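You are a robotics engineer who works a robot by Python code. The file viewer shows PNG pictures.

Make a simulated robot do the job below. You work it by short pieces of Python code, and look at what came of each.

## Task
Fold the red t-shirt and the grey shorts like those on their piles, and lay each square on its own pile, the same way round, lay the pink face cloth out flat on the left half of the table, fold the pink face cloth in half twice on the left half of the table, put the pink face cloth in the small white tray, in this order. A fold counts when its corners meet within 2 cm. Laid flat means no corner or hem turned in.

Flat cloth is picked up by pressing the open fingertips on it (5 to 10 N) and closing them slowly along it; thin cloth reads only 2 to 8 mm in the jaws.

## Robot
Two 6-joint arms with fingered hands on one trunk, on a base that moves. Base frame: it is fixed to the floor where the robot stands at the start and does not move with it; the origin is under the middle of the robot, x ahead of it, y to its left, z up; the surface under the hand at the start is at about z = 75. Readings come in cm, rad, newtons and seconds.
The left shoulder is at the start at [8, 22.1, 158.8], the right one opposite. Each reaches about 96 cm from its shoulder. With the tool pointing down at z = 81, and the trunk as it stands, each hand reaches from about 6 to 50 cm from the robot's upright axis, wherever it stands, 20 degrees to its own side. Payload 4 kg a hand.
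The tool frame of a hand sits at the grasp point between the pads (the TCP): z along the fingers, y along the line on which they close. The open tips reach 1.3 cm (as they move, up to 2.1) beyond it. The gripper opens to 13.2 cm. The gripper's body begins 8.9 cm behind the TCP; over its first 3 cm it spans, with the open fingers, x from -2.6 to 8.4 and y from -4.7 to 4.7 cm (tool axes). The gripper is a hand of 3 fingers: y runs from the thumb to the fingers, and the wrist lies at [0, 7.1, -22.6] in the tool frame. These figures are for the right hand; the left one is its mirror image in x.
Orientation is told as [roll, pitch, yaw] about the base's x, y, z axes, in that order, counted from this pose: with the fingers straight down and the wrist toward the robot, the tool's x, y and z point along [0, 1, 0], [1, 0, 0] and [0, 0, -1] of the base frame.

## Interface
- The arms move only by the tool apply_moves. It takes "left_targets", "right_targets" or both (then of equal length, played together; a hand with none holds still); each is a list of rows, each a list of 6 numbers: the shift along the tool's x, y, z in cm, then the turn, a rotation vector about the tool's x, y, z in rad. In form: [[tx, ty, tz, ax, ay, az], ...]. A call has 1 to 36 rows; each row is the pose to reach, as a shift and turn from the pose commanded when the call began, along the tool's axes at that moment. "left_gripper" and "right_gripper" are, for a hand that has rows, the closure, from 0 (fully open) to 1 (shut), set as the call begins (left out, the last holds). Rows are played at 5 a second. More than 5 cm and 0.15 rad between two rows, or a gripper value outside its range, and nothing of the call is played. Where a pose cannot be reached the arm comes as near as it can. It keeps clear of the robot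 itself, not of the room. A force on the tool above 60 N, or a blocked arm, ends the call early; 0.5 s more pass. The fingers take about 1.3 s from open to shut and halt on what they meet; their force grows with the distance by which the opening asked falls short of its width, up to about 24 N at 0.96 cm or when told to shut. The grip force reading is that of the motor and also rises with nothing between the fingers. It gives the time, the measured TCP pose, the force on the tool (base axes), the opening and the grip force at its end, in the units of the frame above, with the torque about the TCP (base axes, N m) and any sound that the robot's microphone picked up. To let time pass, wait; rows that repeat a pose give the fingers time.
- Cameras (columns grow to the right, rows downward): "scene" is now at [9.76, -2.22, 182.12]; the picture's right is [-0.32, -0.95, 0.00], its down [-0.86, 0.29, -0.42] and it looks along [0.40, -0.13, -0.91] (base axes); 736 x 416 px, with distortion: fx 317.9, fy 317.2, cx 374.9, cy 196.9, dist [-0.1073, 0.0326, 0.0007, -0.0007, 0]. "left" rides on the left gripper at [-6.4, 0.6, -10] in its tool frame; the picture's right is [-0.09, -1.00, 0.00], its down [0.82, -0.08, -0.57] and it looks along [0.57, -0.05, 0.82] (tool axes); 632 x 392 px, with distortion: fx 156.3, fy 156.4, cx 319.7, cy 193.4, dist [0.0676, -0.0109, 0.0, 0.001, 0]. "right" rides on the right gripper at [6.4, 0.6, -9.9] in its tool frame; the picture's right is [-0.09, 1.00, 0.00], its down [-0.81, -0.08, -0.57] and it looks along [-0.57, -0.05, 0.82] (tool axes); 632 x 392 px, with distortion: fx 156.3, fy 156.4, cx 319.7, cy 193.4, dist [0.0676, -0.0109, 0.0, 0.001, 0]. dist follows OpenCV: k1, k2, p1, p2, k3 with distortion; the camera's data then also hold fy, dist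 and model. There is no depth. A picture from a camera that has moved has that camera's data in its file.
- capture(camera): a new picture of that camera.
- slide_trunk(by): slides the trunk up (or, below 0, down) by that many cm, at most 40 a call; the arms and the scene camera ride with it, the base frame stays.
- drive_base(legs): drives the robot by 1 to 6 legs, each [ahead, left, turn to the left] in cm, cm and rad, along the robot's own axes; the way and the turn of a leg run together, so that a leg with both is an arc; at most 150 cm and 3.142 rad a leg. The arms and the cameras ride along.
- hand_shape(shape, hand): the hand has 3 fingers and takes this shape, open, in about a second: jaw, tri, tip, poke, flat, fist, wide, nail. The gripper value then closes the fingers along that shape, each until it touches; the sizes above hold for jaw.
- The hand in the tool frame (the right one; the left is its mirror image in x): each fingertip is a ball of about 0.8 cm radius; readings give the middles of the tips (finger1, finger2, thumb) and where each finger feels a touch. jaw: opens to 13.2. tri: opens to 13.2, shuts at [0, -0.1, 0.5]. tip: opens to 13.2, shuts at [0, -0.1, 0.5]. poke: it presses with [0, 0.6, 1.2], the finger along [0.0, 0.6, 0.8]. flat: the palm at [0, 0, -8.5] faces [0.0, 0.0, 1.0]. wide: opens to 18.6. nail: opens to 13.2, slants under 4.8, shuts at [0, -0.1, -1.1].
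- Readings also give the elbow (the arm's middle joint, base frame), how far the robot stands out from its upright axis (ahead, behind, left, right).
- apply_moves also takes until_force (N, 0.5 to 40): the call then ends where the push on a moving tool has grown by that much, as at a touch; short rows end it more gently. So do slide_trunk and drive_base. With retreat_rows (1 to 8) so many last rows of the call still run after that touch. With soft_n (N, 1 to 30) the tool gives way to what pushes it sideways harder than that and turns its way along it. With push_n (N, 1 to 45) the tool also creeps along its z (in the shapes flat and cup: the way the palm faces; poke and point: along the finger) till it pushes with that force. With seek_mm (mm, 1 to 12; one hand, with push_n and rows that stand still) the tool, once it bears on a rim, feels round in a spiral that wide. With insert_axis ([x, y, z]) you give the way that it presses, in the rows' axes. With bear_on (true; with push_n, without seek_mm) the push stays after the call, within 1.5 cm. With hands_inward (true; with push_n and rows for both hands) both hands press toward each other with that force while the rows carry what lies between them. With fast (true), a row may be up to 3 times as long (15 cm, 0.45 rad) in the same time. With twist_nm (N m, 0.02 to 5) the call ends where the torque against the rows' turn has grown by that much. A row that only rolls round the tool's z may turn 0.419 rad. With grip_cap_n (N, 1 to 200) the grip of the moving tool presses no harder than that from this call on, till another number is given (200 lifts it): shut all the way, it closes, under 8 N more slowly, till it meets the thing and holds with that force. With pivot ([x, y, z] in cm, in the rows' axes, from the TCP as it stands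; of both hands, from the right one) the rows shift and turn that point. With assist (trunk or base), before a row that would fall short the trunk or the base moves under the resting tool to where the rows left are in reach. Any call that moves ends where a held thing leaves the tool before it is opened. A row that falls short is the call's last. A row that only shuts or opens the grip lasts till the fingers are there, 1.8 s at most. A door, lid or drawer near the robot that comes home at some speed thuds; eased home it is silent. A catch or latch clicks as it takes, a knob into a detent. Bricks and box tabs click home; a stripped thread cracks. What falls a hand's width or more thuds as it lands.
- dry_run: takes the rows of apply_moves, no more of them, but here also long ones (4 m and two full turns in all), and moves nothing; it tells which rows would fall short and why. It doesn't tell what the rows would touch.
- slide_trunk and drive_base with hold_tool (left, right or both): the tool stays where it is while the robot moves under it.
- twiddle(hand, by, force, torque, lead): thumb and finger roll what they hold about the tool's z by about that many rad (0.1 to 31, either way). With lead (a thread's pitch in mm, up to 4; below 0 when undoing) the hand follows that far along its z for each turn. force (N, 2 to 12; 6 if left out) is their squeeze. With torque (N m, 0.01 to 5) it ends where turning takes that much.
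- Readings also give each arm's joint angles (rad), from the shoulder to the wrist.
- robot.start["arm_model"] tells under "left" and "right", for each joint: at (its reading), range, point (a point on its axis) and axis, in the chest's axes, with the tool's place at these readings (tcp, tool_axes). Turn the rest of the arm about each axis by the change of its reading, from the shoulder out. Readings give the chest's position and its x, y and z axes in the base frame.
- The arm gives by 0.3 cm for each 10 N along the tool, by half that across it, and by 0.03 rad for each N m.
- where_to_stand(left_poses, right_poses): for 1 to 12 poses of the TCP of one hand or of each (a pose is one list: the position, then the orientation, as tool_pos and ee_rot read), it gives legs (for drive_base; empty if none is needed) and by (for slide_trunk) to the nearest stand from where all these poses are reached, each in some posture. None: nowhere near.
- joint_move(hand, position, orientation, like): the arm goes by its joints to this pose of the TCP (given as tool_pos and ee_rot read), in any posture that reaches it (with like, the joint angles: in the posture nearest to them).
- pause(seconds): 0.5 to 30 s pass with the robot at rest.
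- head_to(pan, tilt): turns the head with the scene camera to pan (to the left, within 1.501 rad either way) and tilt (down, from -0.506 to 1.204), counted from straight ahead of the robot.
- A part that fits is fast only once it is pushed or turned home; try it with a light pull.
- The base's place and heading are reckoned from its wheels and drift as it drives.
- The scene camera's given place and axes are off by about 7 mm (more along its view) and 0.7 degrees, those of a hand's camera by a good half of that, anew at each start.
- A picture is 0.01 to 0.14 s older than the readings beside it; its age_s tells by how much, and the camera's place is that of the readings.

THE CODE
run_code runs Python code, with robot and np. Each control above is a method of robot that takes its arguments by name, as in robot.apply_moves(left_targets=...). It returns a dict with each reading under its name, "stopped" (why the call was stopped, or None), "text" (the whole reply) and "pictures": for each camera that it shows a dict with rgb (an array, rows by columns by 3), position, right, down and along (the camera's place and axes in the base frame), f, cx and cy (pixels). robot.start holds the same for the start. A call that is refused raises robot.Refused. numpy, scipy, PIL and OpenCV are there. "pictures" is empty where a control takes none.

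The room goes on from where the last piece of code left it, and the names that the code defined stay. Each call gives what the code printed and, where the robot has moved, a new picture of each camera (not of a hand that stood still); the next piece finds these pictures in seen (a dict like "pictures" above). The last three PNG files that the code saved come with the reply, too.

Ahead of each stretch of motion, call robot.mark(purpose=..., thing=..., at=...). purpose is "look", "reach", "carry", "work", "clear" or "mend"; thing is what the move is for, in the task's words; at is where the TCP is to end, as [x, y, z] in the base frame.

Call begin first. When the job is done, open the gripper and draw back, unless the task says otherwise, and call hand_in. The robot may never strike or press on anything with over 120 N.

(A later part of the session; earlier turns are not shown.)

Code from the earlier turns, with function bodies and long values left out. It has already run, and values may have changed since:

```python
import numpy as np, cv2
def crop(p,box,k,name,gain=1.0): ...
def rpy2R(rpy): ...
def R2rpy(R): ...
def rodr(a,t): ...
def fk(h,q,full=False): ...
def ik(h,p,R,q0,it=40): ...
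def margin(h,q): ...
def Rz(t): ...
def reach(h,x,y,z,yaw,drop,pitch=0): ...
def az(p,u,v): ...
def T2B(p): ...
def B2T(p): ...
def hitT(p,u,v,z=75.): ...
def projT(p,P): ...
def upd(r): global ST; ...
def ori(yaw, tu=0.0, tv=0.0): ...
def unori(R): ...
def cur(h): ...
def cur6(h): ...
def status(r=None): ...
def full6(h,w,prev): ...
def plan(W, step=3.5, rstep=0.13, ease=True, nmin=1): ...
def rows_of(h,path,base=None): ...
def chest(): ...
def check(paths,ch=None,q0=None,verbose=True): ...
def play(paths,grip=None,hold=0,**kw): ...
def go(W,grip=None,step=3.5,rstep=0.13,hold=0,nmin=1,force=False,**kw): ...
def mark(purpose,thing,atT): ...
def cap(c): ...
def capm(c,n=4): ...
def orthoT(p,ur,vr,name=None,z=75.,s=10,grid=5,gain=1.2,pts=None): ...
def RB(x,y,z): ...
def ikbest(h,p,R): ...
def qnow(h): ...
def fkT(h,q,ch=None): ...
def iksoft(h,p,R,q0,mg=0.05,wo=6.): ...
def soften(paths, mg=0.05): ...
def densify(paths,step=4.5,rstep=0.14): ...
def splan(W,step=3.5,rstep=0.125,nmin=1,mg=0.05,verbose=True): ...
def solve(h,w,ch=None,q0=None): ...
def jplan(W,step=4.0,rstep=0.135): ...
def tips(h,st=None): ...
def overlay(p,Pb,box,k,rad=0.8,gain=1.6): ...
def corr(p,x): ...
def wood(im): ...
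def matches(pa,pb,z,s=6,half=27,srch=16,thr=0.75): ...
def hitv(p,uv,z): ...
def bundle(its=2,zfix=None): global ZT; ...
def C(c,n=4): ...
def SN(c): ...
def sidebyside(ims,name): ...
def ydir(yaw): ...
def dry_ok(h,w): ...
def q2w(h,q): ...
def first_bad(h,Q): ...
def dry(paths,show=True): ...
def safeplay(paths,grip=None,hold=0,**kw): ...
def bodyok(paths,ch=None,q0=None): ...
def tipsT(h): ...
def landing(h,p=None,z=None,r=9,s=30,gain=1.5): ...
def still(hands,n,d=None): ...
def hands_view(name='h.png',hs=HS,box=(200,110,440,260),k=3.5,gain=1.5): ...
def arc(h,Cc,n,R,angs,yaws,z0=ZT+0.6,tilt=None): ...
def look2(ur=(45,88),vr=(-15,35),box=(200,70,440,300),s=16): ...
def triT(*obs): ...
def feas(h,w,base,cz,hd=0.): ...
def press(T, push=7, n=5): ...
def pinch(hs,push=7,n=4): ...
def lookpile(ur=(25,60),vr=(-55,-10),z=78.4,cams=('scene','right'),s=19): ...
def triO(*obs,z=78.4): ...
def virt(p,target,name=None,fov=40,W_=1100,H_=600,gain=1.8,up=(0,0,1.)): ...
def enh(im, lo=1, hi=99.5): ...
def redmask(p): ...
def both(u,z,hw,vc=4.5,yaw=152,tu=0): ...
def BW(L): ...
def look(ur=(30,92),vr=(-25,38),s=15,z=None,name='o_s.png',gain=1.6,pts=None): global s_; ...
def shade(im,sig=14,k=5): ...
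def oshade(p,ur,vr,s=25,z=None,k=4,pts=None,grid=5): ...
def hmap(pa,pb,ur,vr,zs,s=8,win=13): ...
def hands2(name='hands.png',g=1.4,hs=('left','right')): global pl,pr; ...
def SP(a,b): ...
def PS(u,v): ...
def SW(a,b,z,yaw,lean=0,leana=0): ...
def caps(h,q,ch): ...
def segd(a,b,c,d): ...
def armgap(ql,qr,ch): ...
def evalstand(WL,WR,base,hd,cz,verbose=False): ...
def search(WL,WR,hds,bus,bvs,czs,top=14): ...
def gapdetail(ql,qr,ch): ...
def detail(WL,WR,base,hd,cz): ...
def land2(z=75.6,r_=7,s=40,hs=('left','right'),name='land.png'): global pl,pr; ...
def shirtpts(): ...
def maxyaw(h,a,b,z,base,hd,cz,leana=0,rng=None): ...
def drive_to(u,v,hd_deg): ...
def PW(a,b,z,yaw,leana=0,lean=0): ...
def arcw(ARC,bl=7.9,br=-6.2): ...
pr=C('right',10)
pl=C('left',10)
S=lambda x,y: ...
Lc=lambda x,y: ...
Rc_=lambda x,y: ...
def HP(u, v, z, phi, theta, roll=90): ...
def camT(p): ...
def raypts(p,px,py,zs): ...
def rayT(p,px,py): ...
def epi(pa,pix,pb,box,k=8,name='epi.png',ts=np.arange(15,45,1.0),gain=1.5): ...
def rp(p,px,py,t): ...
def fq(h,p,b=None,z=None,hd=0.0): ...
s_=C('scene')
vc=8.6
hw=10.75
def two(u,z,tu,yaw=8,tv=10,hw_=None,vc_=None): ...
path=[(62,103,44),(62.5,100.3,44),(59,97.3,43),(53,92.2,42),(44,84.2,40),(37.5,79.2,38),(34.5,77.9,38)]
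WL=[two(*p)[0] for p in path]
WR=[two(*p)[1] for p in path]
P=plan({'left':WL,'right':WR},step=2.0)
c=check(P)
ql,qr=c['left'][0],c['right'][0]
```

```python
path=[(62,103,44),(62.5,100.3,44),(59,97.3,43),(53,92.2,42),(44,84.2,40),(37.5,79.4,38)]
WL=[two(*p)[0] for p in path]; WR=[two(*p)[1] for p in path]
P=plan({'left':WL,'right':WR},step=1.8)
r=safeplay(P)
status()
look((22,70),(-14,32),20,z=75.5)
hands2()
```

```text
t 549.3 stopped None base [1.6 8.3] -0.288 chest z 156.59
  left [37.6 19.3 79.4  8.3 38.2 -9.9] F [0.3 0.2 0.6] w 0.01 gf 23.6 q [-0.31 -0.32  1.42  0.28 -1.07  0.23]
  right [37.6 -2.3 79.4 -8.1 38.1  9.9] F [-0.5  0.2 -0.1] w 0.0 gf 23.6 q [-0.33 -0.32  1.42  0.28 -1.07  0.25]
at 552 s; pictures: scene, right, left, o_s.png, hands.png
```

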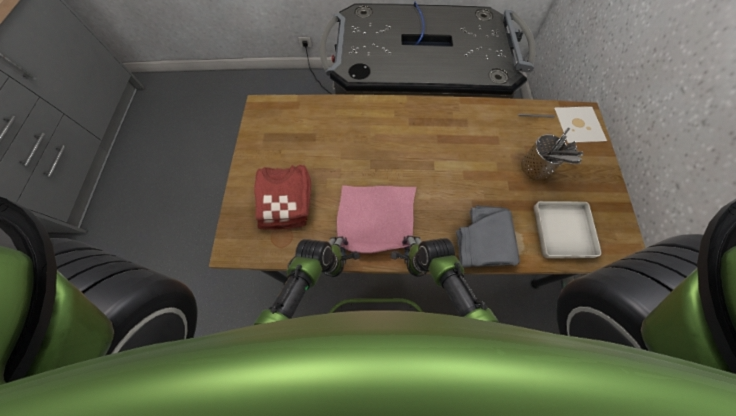

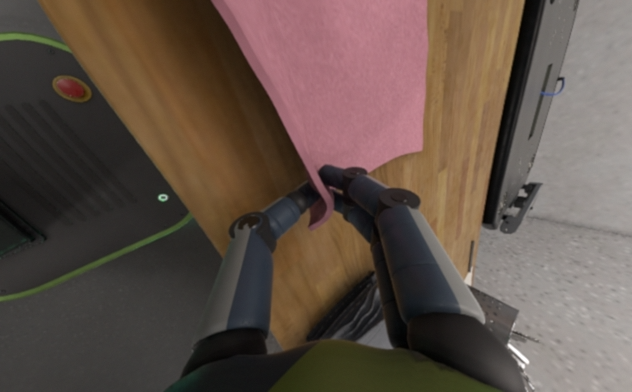

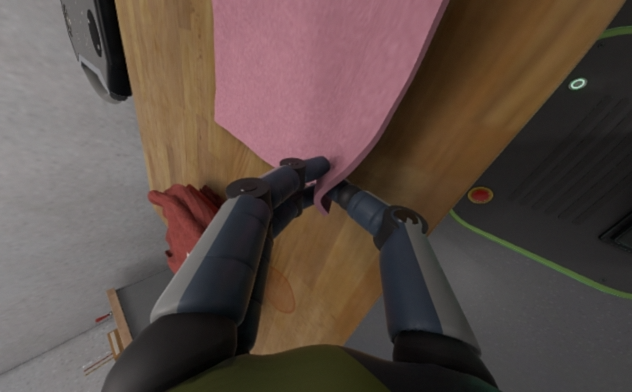

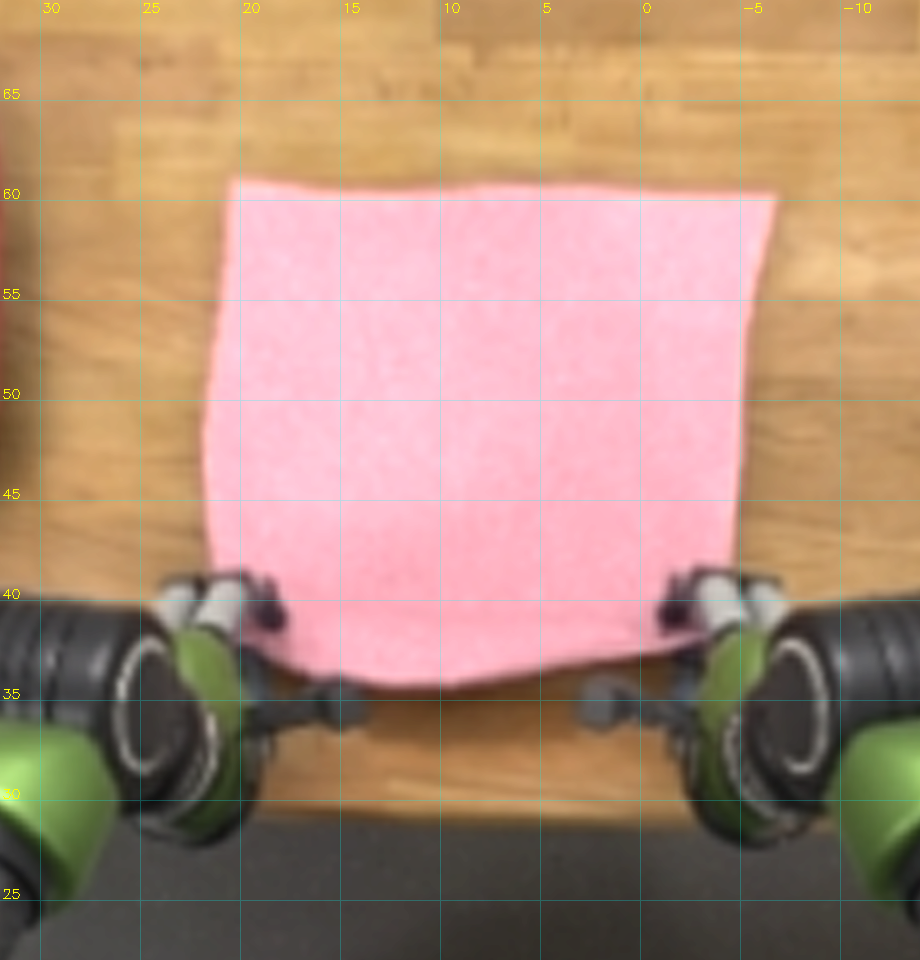

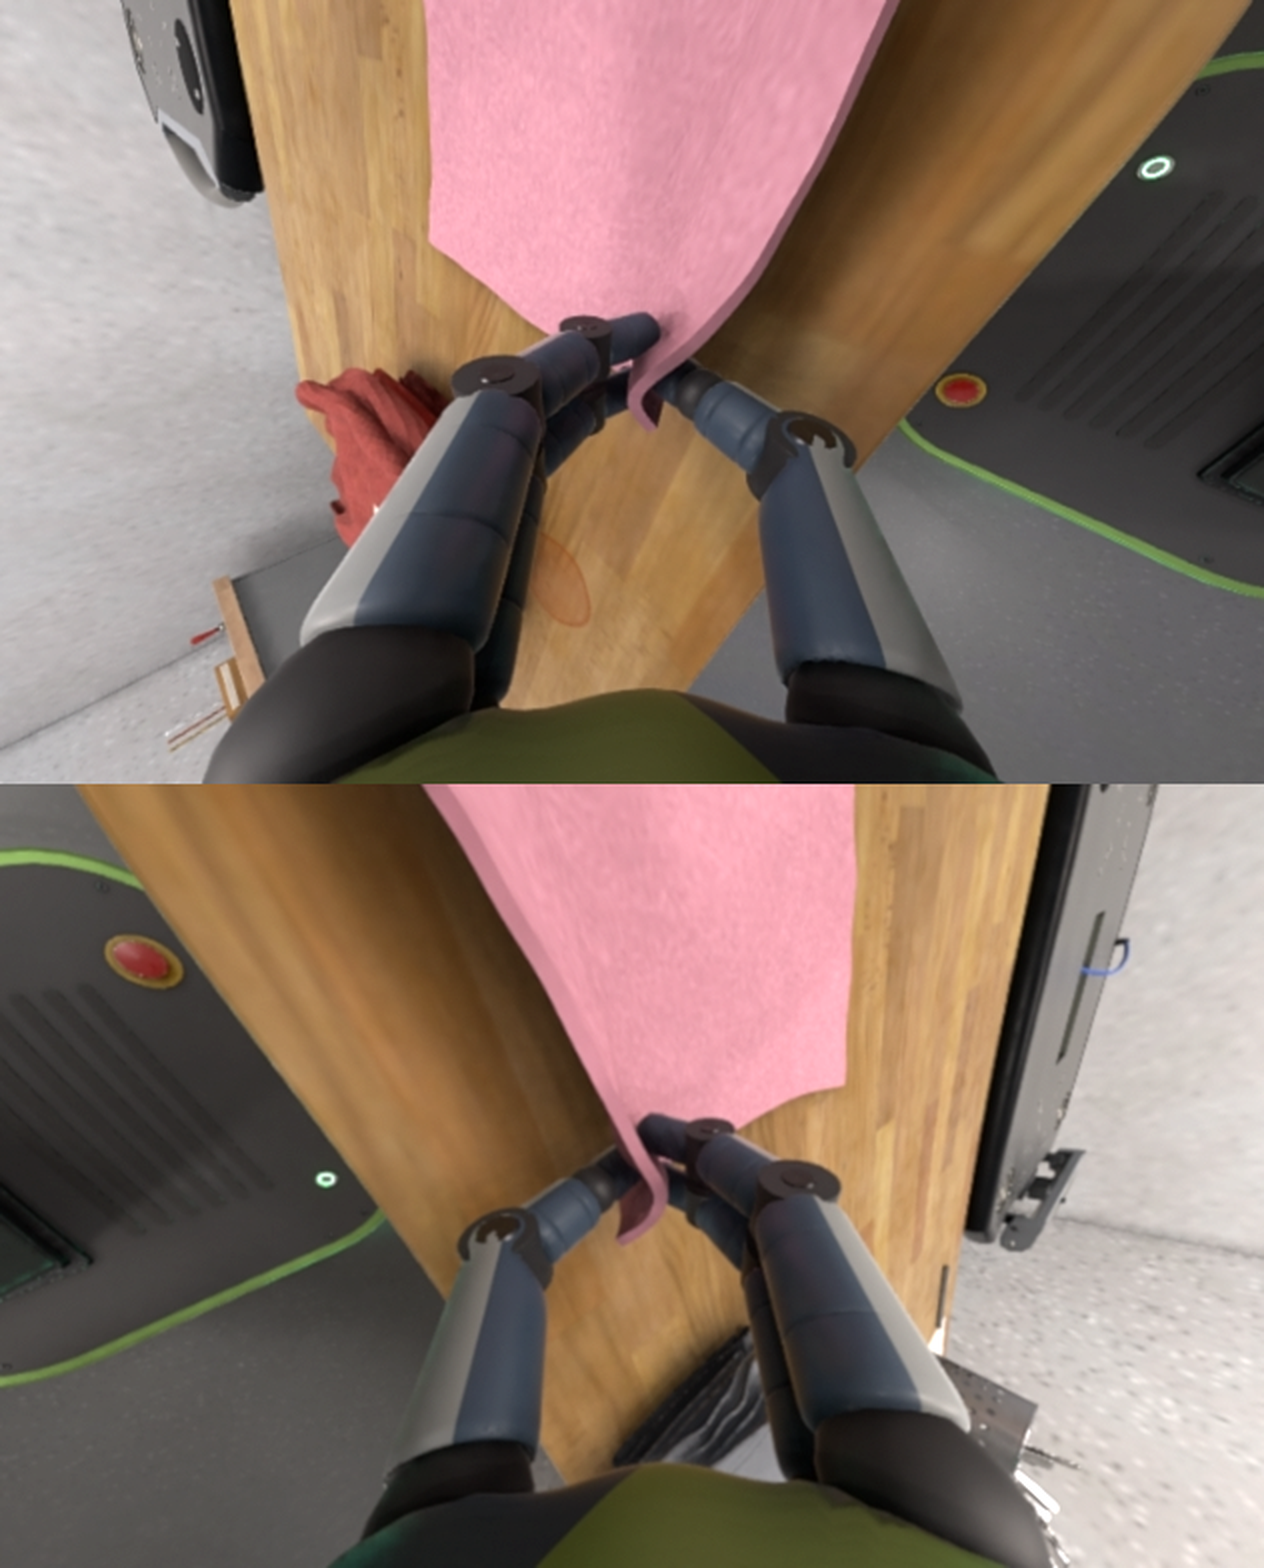

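```python
a,b=two(34.8,77.9,38,hw_=10.85)
P=plan({'left':[a],'right':[b]},step=1.0)
r=safeplay(P)
mark('clear','pink face cloth',[30,8.5,90])
r=upd(robot.apply_moves(left_targets=[[0]*6]*2,right_targets=[[0]*6]*2,left_gripper=0.86,right_gripper=0.86))
path=[(32.5,78.3,38,8,10,12.0),(30.0,80.5,36,8,10,13.5),(32,88,34,6,8,15)]
WL=[two(*p)[0] for p in path]; WR=[two(*p)[1] for p in path]
P=plan({'left':WL,'right':WR},step=1.8)
c=check(P); print(bodyok(P))
r=safeplay(P)
status()
look((22,70),(-14,32),20,z=75.5)
hands2()
```

```text
chk left n 10 err 0.01 margin [1.52 0.59 0.69 2.57 0.61 2.76] maxdq [0.05 0.04 0.07 0.02 0.07 0.03] |q5|min 1.00 elbow zmin 120 qend [-0.19 -0.55  1.88  0.21 -1.4   0.18]
 chk right n 10 err 0.01 margin [1.5  0.59 0.69 2.57 0.61 2.74] maxdq [0.05 0.04 0.07 0.02 0.07 0.03] |q5|min 1.00 elbow zmin 120 qend [-0.21 -0.55  1.88  0.22 -1.4   0.2 ]
True
t 559.6 stopped None base [1.6 8.3] -0.288 chest z 156.7
  left [32.1 23.7 87.8  6.2 34.  -7.7] F [ 0.3 -0.6  0.8] w 1.8 gf 0.0 q [-0.18 -0.55  1.86  0.21 -1.39  0.17]
  right [32.  -6.5 88.3 -5.9 34.1  8.2] F [0.1 0.2 0.5] w 1.94 gf 0.1 q [-0.21 -0.55  1.87  0.22 -1.39  0.2 ]
at 560 s; pictures: scene, right, left, o_s.png, hands.png
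```

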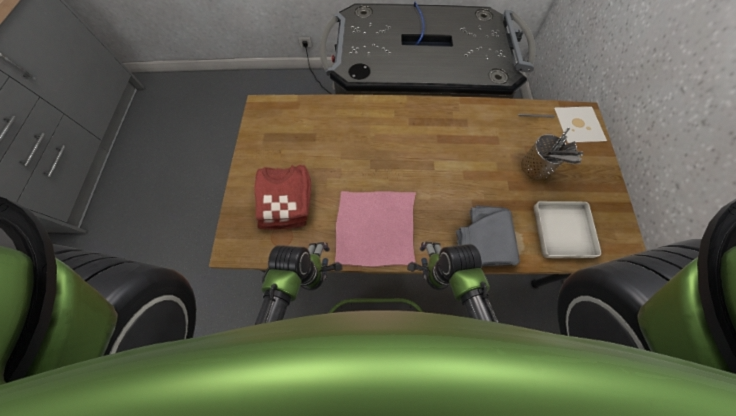

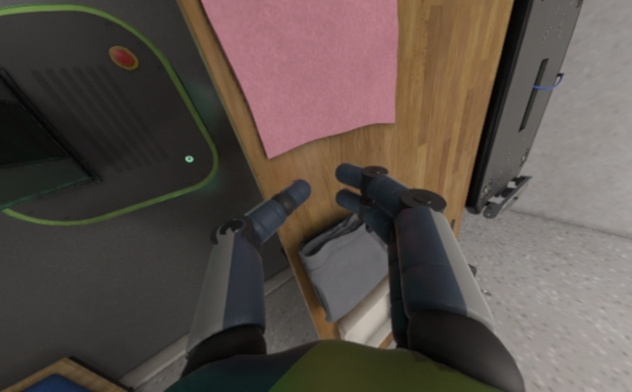

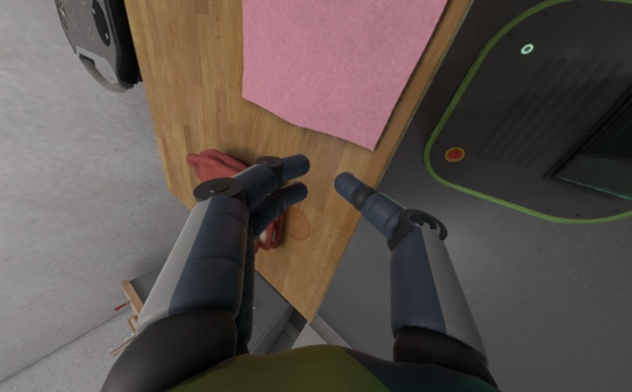

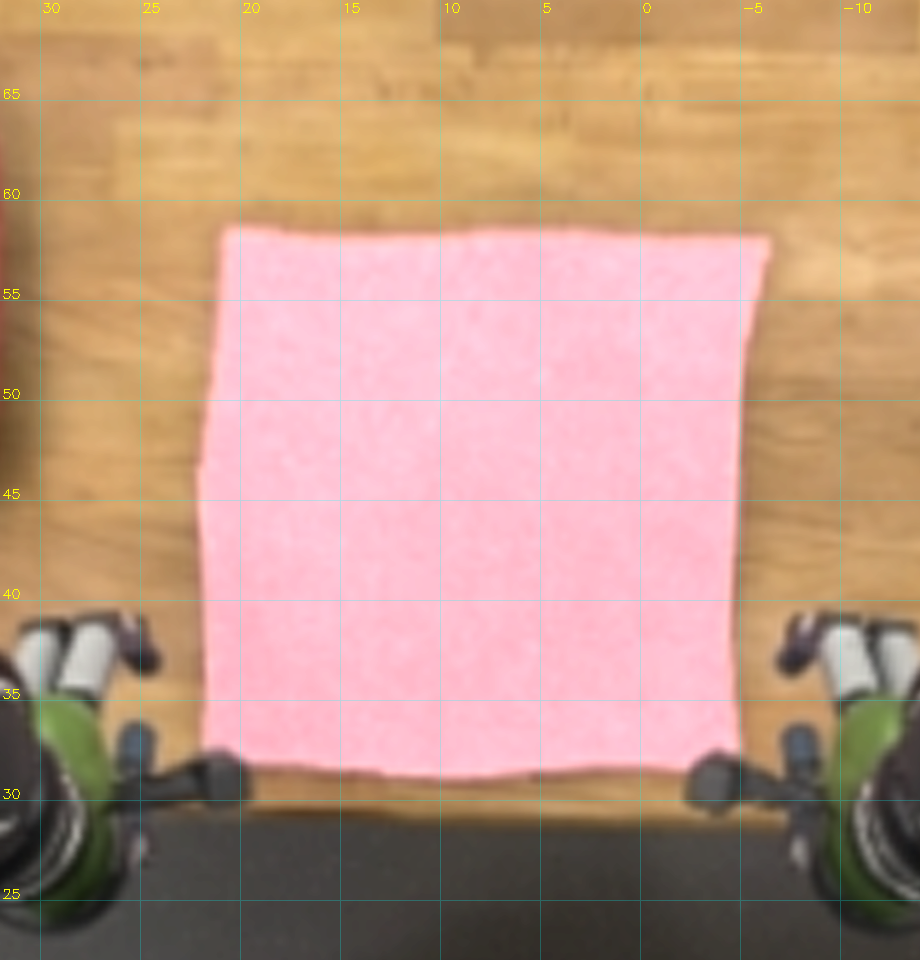

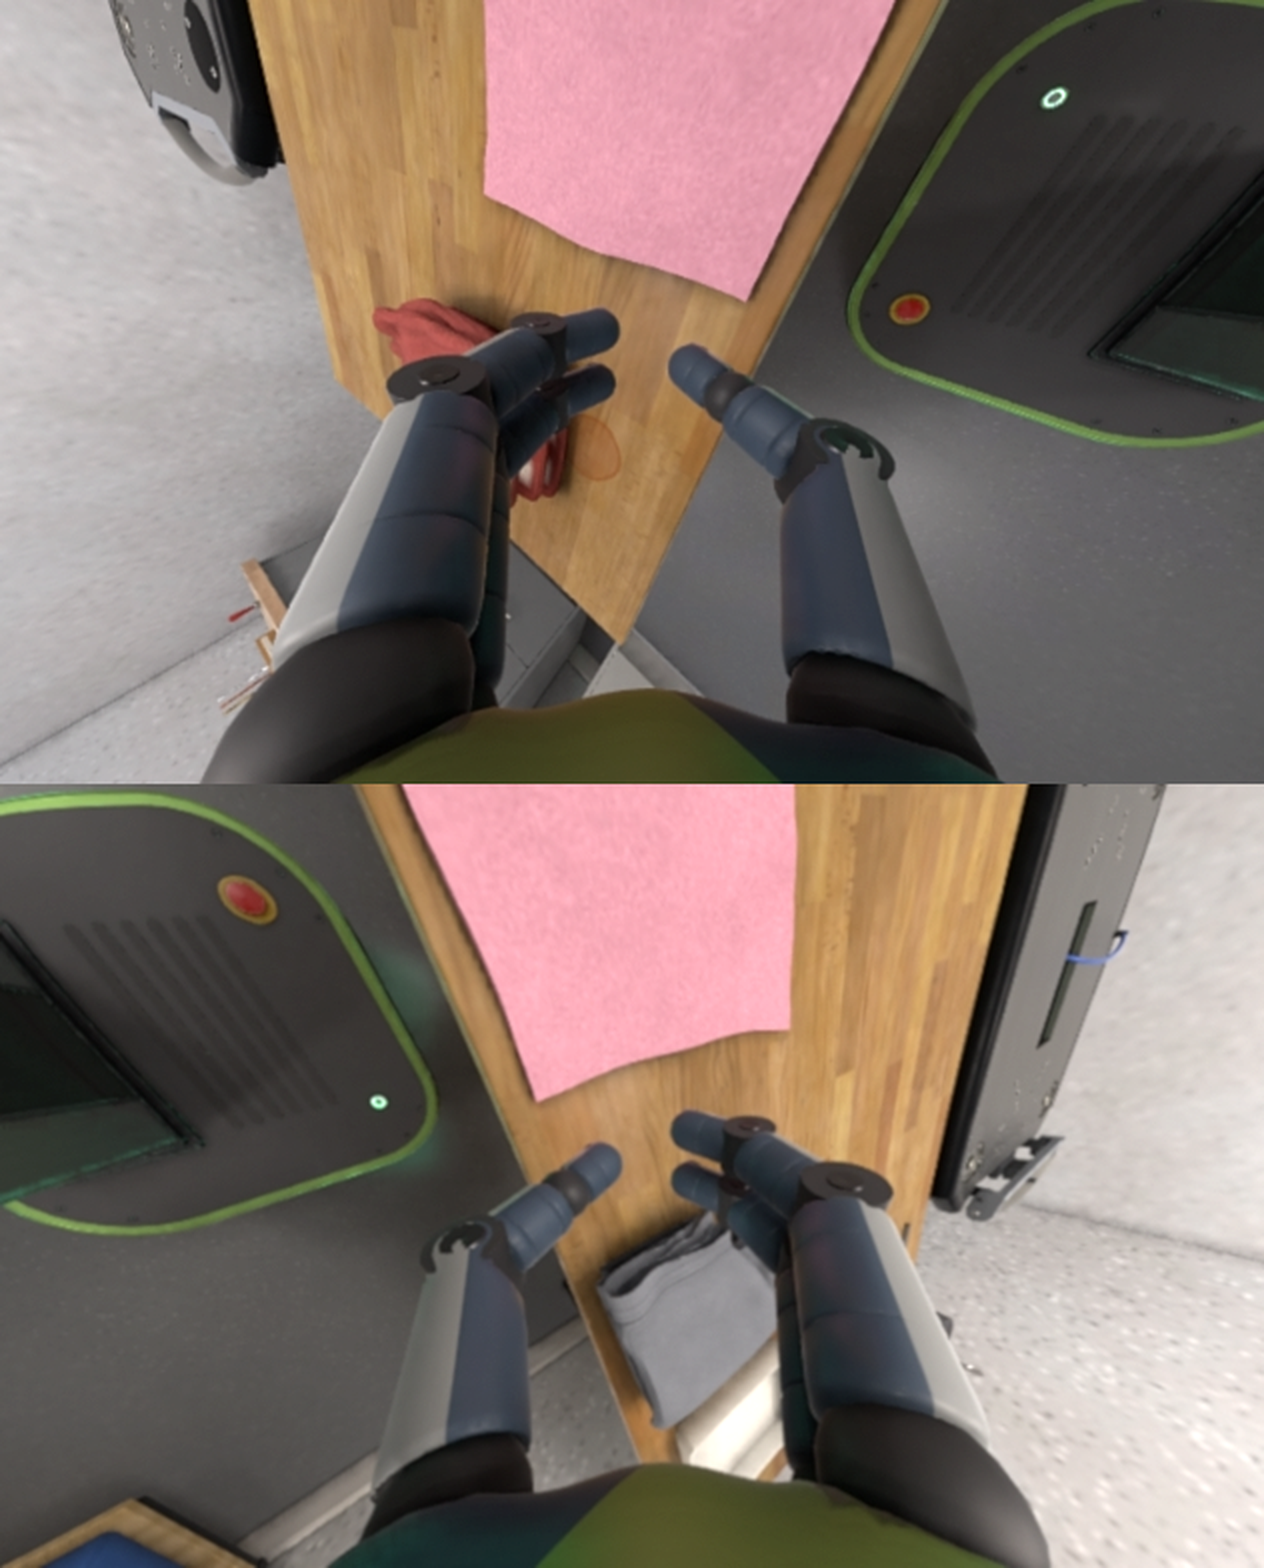

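```python
ims=[orthoT(pl,(27,62),(10,27),z=75.5,s=25,grid=2,gain=1.3),orthoT(pr,(27,62),(-11,6),z=75.5,s=25,grid=2,gain=1.3)]
sidebyside(ims,'sbs.png')
s_flat=s_
for b in [(1.6,8.3),(5,8.3),(8,8.3)]:
  for z in [152,150,148,146,144]:
    out=[]
    for p in [[55.8,18.4,76.5,0,-1,0],[55.8,18.4,80,0,3,0],[52.8,18.4,76.5,0,-1,0],[50.5,18.4,81,0,18,0],[37,18.4,78,0,40,0]]:
        ok,q=fq('left',p,b,z); out.append((ok,q[2],q[4]))
    print(b,z,out)
```

```text
(1.6, 8.3) 152 [(False, 0.51, -1.76), (False, 0.13, -1.53), (False, 0.5, -1.73), (True, 1.2, -1.74), (True, 1.56, -1.23)]
(1.6, 8.3) 150 [(False, 0.54, -1.79), (True, 0.53, -1.76), (False, 0.4, -1.7), (True, 1.28, -1.8), (True, 1.64, -1.28)]
(1.6, 8.3) 148 [(False, 0.48, -1.79), (True, 0.71, -1.88), (True, 0.48, -1.77), (True, 1.36, -1.86), (True, 1.72, -1.34)]
(1.6, 8.3) 146 [(False, 0.21, -1.68), (True, 0.84, -1.97), (True, 0.68, -1.9), (True, 1.43, -1.92), (True, 1.79, -1.4)]
(1.6, 8.3) 144 [(True, 0.55, -1.88), (False, 0.94, -2.01), (False, 0.82, -1.99), (False, 1.5, -1.98), (True, 1.86, -1.45)]
(5, 8.3) 152 [(False, 0.53, -1.74), (True, 0.68, -1.79), (True, 0.34, -1.62), (True, 1.32, -1.76), (True, 1.61, -1.2)]
(5, 8.3) 150 [(False, 0.12, -1.56), (True, 0.83, -1.88), (True, 0.63, -1.8), (True, 1.4, -1.82), (True, 1.69, -1.26)]
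(5, 8.3) 148 [(True, 0.53, -1.79), (True, 0.94, -1.96), (True, 0.79, -1.9), (True, 1.47, -1.88), (True, 1.76, -1.32)]
(5, 8.3) 146 [(True, 0.71, -1.91), (False, 1.04, -2.01), (False, 0.91, -1.98), (True, 1.54, -1.94), (True, 1.83, -1.37)]
(5, 8.3) 144 [(False, 0.85, -2.0), (False, 1.12, -2.01), (False, 1.02, -2.01), (False, 1.6, -2.0), (True, 1.9, -1.42)]
(8, 8.3) 152 [(True, 0.34, -1.62), (True, 0.89, -1.86), (True, 0.69, -1.78), (True, 1.41, -1.77), (True, 1.64, -1.18)]
(8, 8.3) 150 [(True, 0.63, -1.8), (True, 1.0, -1.94), (True, 0.84, -1.87), (True, 1.49, -1.83), (True, 1.72, -1.24)]
(8, 8.3) 148 [(True, 0.79, -1.9), (False, 1.09, -2.01), (True, 0.96, -1.96), (True, 1.56, -1.89), (True, 1.79, -1.29)]
(8, 8.3) 146 [(False, 0.91, -1.98), (False, 1.18, -2.01), (False, 1.07, -2.01), (True, 1.62, -1.94), (True, 1.86, -1.35)]
(8, 8.3) 144 [(False, 1.02, -2.01), (False, 1.26, -2.01), (False, 1.16, -2.01), (False, 1.69, -2.0), (True, 1.93, -1.4)]
at 560 s; pictures: sbs.png
```

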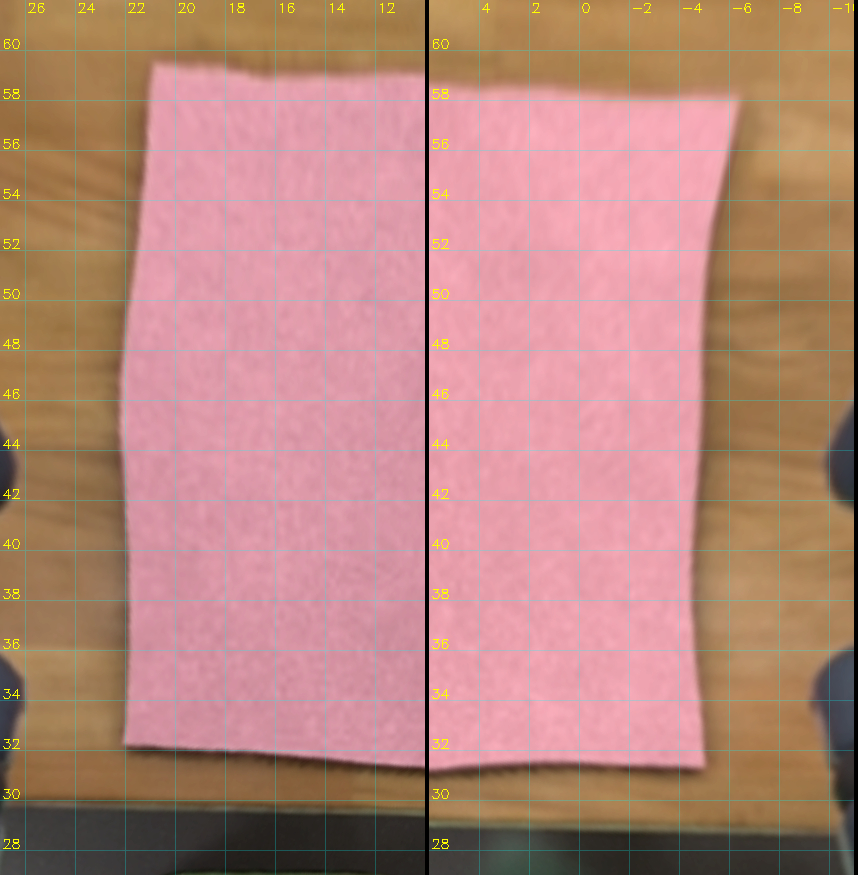

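```python
mark('reach','pink face cloth',[56,8,76.7])
drive_to(8.4,8.3,0)
r=upd(robot.slide_trunk(by=150.5-156.7))
status()
WL=[[47,20.5,83.5,4,22,-5],[55.0,18.9,81,3,5,-3],[56.2,18.8,78.2,3,0,-2]]
WR=[[47,-4.2,83.5,-2,22,5],[54.4,-2.9,81,0,5,3],[55.6,-2.8,78.2,0,0,2]]
P=plan({'left':WL,'right':WR},step=2.5)
c=check(P); print(bodyok(P))
ql,qr=c['left'][0],c['right'][0]
print([gapdetail(a,b,chest())[0] for a,b in list(zip(ql,qr))[::3]])
assert max(c[h][1] for h in c)<0.1
r=safeplay(P,grip={'left':0.575,'right':0.575})
status(); print(tipsT('left'),tipsT('right'))
land2(z=75.5,r_=8)
```

```text
leg [ 6.462  0.214 -0.   ]
t 562.8 stopped None base [8.3 8.4] -0.285 chest z 150.44
  left [38.5 23.8 81.8  6.2 34.  -7.9] F [ 0.1 -0.2  0.1] w 1.8 gf 0.0 q [-0.18 -0.55  1.86  0.21 -1.39  0.17]
  right [38.4 -6.3 82.1 -5.9 34.1  8.2] F [ 0.3 -0.   0.4] w 1.94 gf 0.1 q [-0.21 -0.55  1.87  0.22 -1.39  0.2 ]
 chk left n 11 err 0.01 margin [1.61 0.63 0.69 2.64 0.06 2.7 ] maxdq [0.03 0.13 0.23 0.01 0.1  0.04] |q5|min 1.39 elbow zmin 113 qend [-0.22  0.4   0.79  0.21 -1.86  0.25]
 chk right n 11 err 0.01 margin [1.63 0.63 0.68 2.65 0.04 2.75] maxdq [0.02 0.13 0.22 0.01 0.1  0.02] |q5|min 1.39 elbow zmin 113 qend [-0.21  0.37  0.83  0.17 -1.88  0.19]
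True
[(15.0, 'cam', 'cam'), (11.0, 'cam', 'cam'), (7.1, 'cam', 'cam'), (4.6, 'cam', 'cam')]
t 565.6 stopped None base [8.3 8.4] -0.285 chest z 150.36
  left [56.4 18.9 78.   2.9 -0.  -1.9] F [ 0.2  0.8 -0.2] w 5.6 gf 0.1 q [-0.22  0.39  0.79  0.21 -1.85  0.25]
  right [55.4 -3.1 78.3 -0.1  0.   1.9] F [0.1 0.5 0.5] w 5.65 gf 0.0 q [-0.21  0.35  0.86  0.17 -1.89  0.2 ]
[[60.09288899 17.81444647 77.6339184 ]
 [59.96892001 20.23995747 77.55374311]
 [52.718141   18.6989614  77.60698602]] [[59.04627146 -1.90765872 77.87017864]
 [59.00147548 -4.30560736 77.77100391]
 [51.77378275 -3.14474524 77.89889802]]
at 566 s; pictures: scene, right, left, land.png
```

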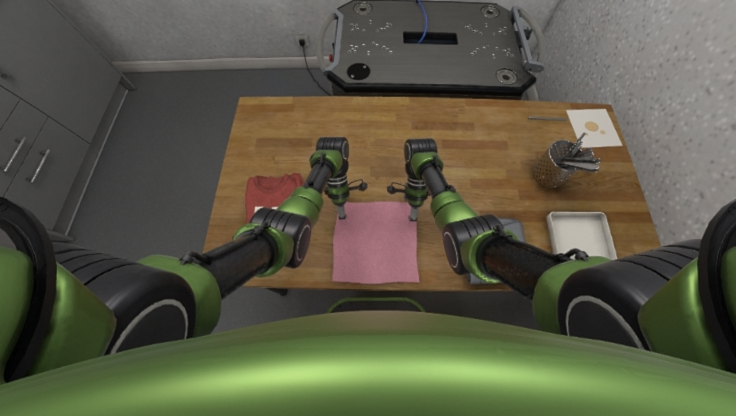

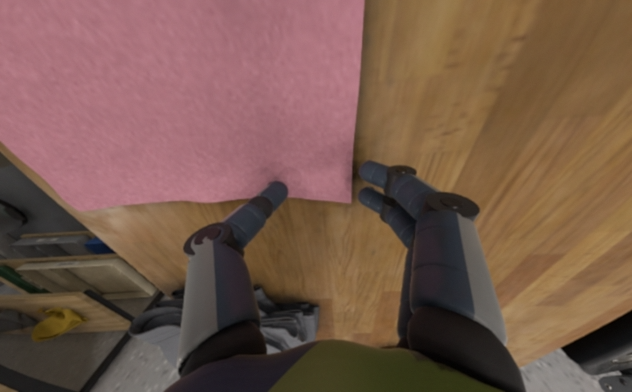

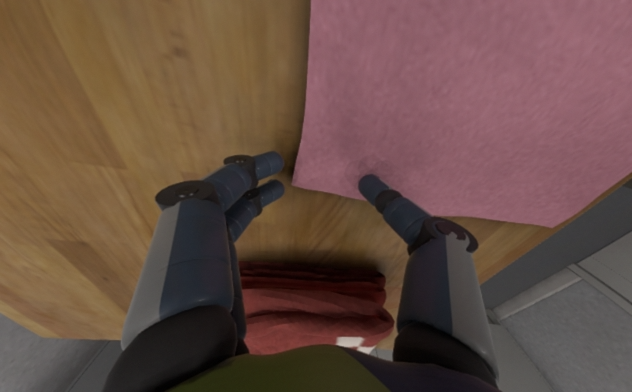

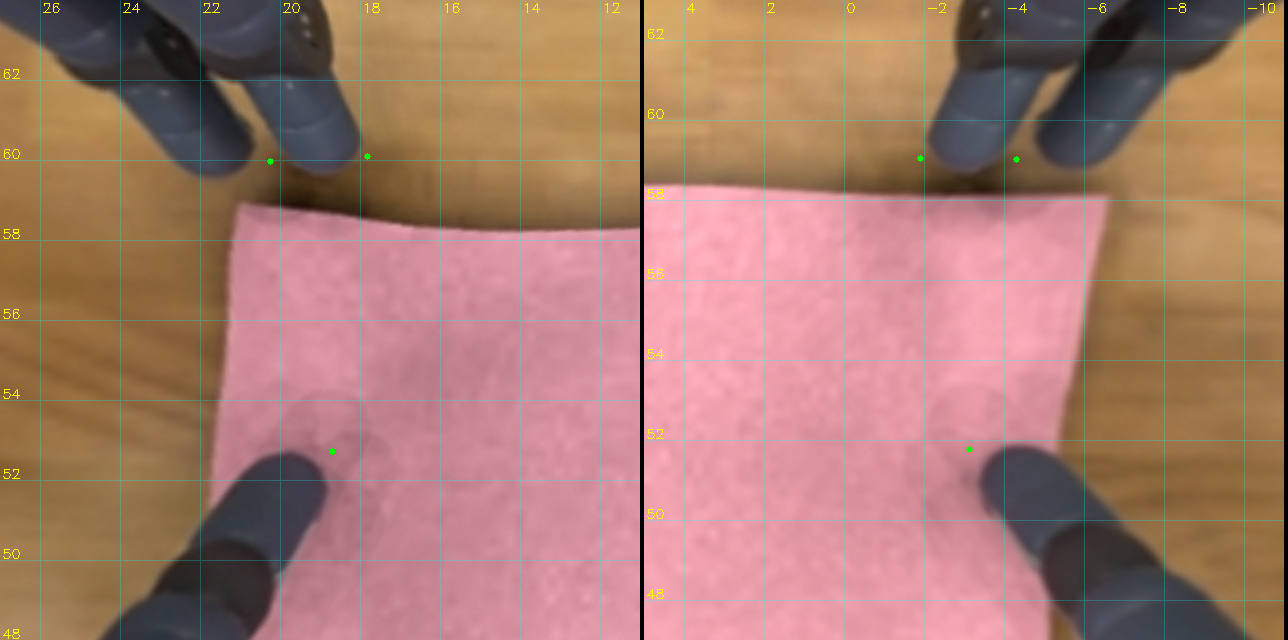

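```python
TL=[56.0,18.8,77.1,3,-1,-1]; TR=[55.5,-2.9,77.1,0,-1,1]
P=plan({'left':[TL],'right':[TR]},step=0.8)
r=safeplay(P)
TL[2]=TR[2]=76.9
r=press({'left':TL,'right':TR},push=7)
status(); print(tipsT('left'),tipsT('right'))
rows=[[0,-d,0,0,0,0] for d in (0.3,0.7,1.1,1.5,1.5)]
r=upd(robot.apply_moves(left_targets=rows,right_targets=rows,left_gripper=0.8,right_gripper=0.8,push_n=7,grip_cap_n=7.5))
status(); print(tipsT('left'),tipsT('right'))
hands2()
look((22,70),(-14,32),16,z=75.5)
```

```text
t 567.7 stopped None base [8.3 8.4] -0.285 chest z 150.53
  left [55.8 18.8 76.5  3.  -1.1 -0.8] F [-0.1  0.3  8.8] w 5.65 gf 0.1 q [-0.23  0.45  0.64  0.2  -1.78  0.25]
  right [55.5 -2.7 76.4  0.4 -1.3  0.9] F [ 0.3 -0.   8.4] w 5.65 gf 0.2 q [-0.22  0.43  0.66  0.16 -1.8   0.19]
   left_touch [None, [1.52, 3.74, 1.46], None]
   right_touch [[0.64, 3.55, 1.38], [-1.47, 3.54, 1.39], None]
[[59.42968726 17.79311856 75.97384916]
 [59.30033757 20.21946792 75.94226637]
 [52.05435748 18.66352479 76.10386314]] [[59.05831779 -1.46636963 75.82033476]
 [59.03383935 -3.86597259 75.76283302]
 [51.80011149 -2.76816851 76.03024165]]
t 569.4 stopped None base [8.3 8.4] -0.285 chest z 150.51
  left [54.5 18.8 76.5  3.2 -1.  -0.7] F [-0.5  0.3  4.5] w 2.35 gf 2.0 q [-0.24  0.38  0.75  0.21 -1.82  0.26]
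  right [53.8 -2.7 76.3  0.4 -1.3  0.9] F [-0.7 -0.4  4.2] w 2.59 gf 2.9 q [-0.23  0.36  0.77  0.16 -1.84  0.2 ]
[[56.21685763 17.68438255 76.16526312]
 [56.14217333 20.10304006 76.07516262]
 [52.8815155  18.6438399  76.3305944 ]] [[55.44534944 -1.53584628 75.86284189]
 [55.53006719 -3.88437004 75.78372752]
 [52.14887212 -2.73232084 76.13685996]]
at 570 s; pictures: scene, right, left, hands.png, o_s.png
```

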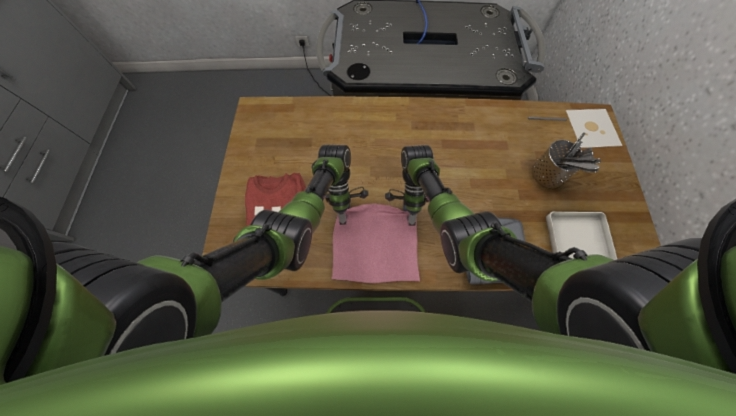

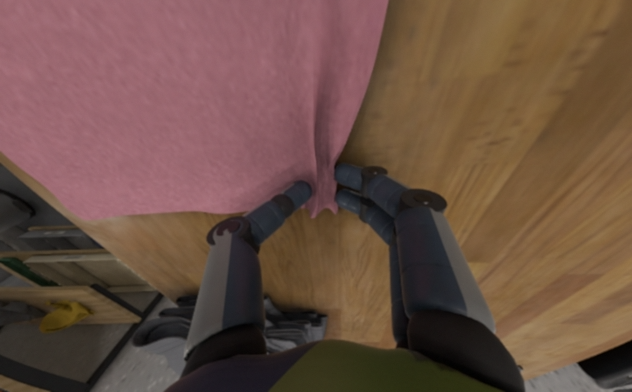

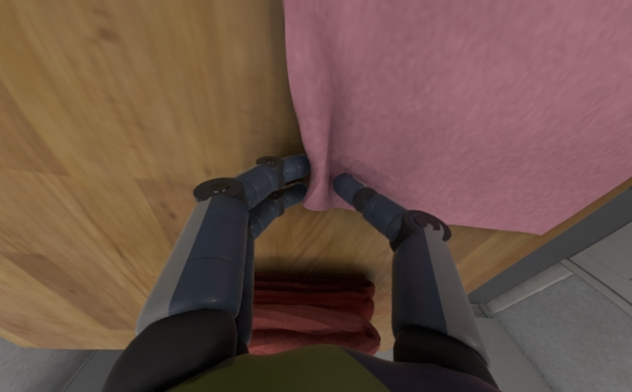

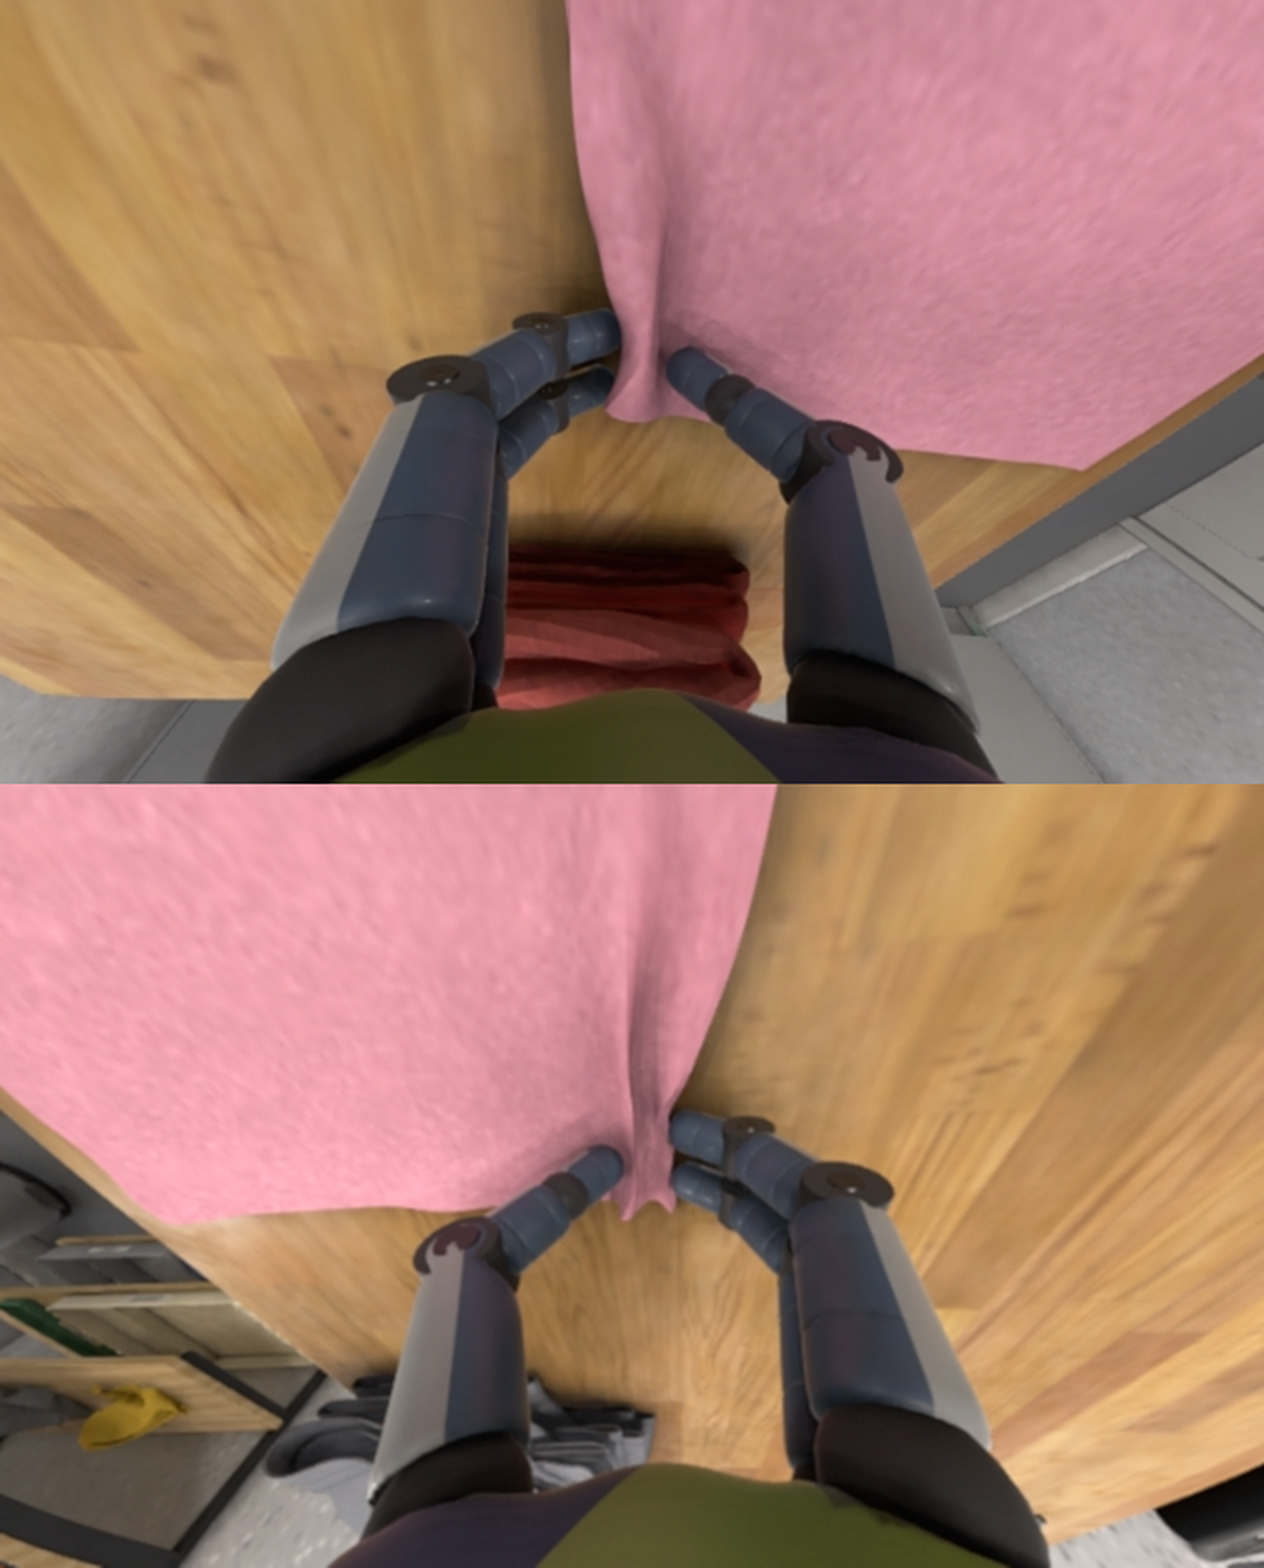

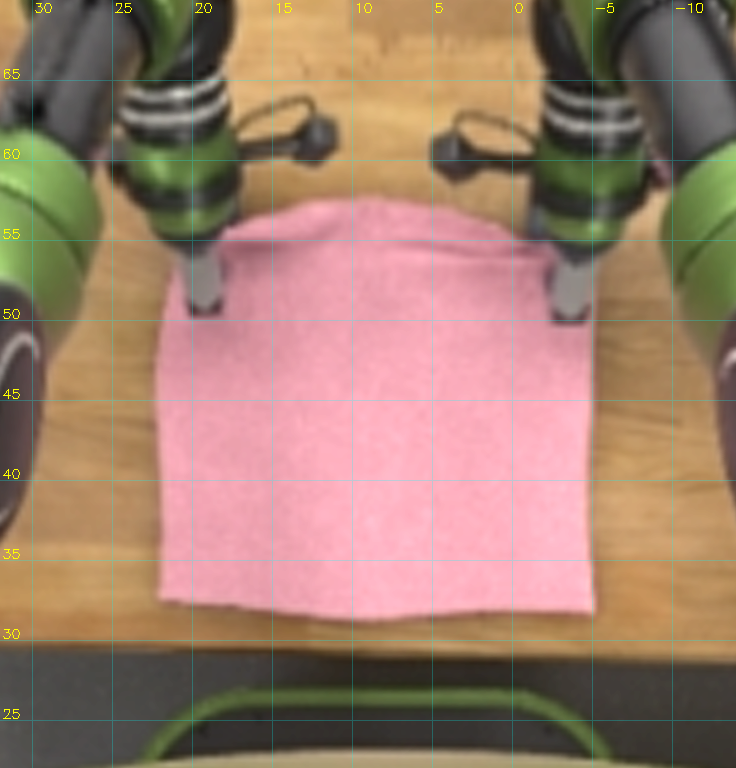

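```python
rows=[[0,-d,0,0,0,0] for d in (0.3,0.6,0.8,0.8)]
r=upd(robot.apply_moves(left_targets=rows,right_targets=rows,left_gripper=1.0,right_gripper=1.0,push_n=7,grip_cap_n=7.5))
status(); print(r['left_fingertips'],r['right_fingertips'])
hands2(name='h0.png')
r=upd(robot.apply_moves(left_targets=[[0]*6]*2,right_targets=[[0]*6]*2,left_gripper=1.0,right_gripper=1.0,grip_cap_n=200))
status(); print(r['left_fingertips'],r['right_fingertips'])
hands2()
a=virt(pl,cur6('left')[:3],'v0.png',fov=40,W_=900,H_=600); b=virt(pr,cur6('right')[:3],'v1.png',fov=40,W_=900,H_=600)
```

```text
t 571.0 stopped None base [8.3 8.4] -0.285 chest z 150.51
  left [53.6 18.9 76.4  2.9 -0.9 -0.9] F [-1.   0.5  5.7] w 1.09 gf 7.7 q [-0.24  0.35  0.8   0.21 -1.83  0.27]
  right [53.1 -2.7 76.3  0.4 -1.3  1. ] F [ 0.5 -0.5  6.4] w 1.59 gf 6.8 q [-0.24  0.33  0.82  0.17 -1.85  0.21]
[[-1.23, 0.97, 0.38], [1.25, 0.95, 0.44], [0.03, -0.94, 0.2]] [[1.22, 1.23, 0.42], [-1.23, 1.41, 0.42], [0.02, -1.1, 0.13]]
t 572.1 stopped None base [8.3 8.4] -0.285 chest z 150.51
  left [53.5 18.9 76.4  2.9 -0.9 -0.9] F [-0.3 -1.1  4.9] w 1.06 gf 23.5 q [-0.24  0.35  0.8   0.21 -1.83  0.27]
  right [53.1 -2.7 76.2  0.4 -1.2  0.9] F [-0.8  0.1  5.8] w 1.28 gf 23.8 q [-0.24  0.33  0.82  0.17 -1.85  0.21]
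[[-1.16, 0.8, 0.35], [1.17, 0.88, 0.31], [0.09, -0.87, 0.05]] [[1.18, 0.91, 0.28], [-1.26, 0.97, 0.34], [0.0, -0.89, 0.07]]
at 572 s; pictures: scene, right, left, hands.png, v0.png, v1.png
```

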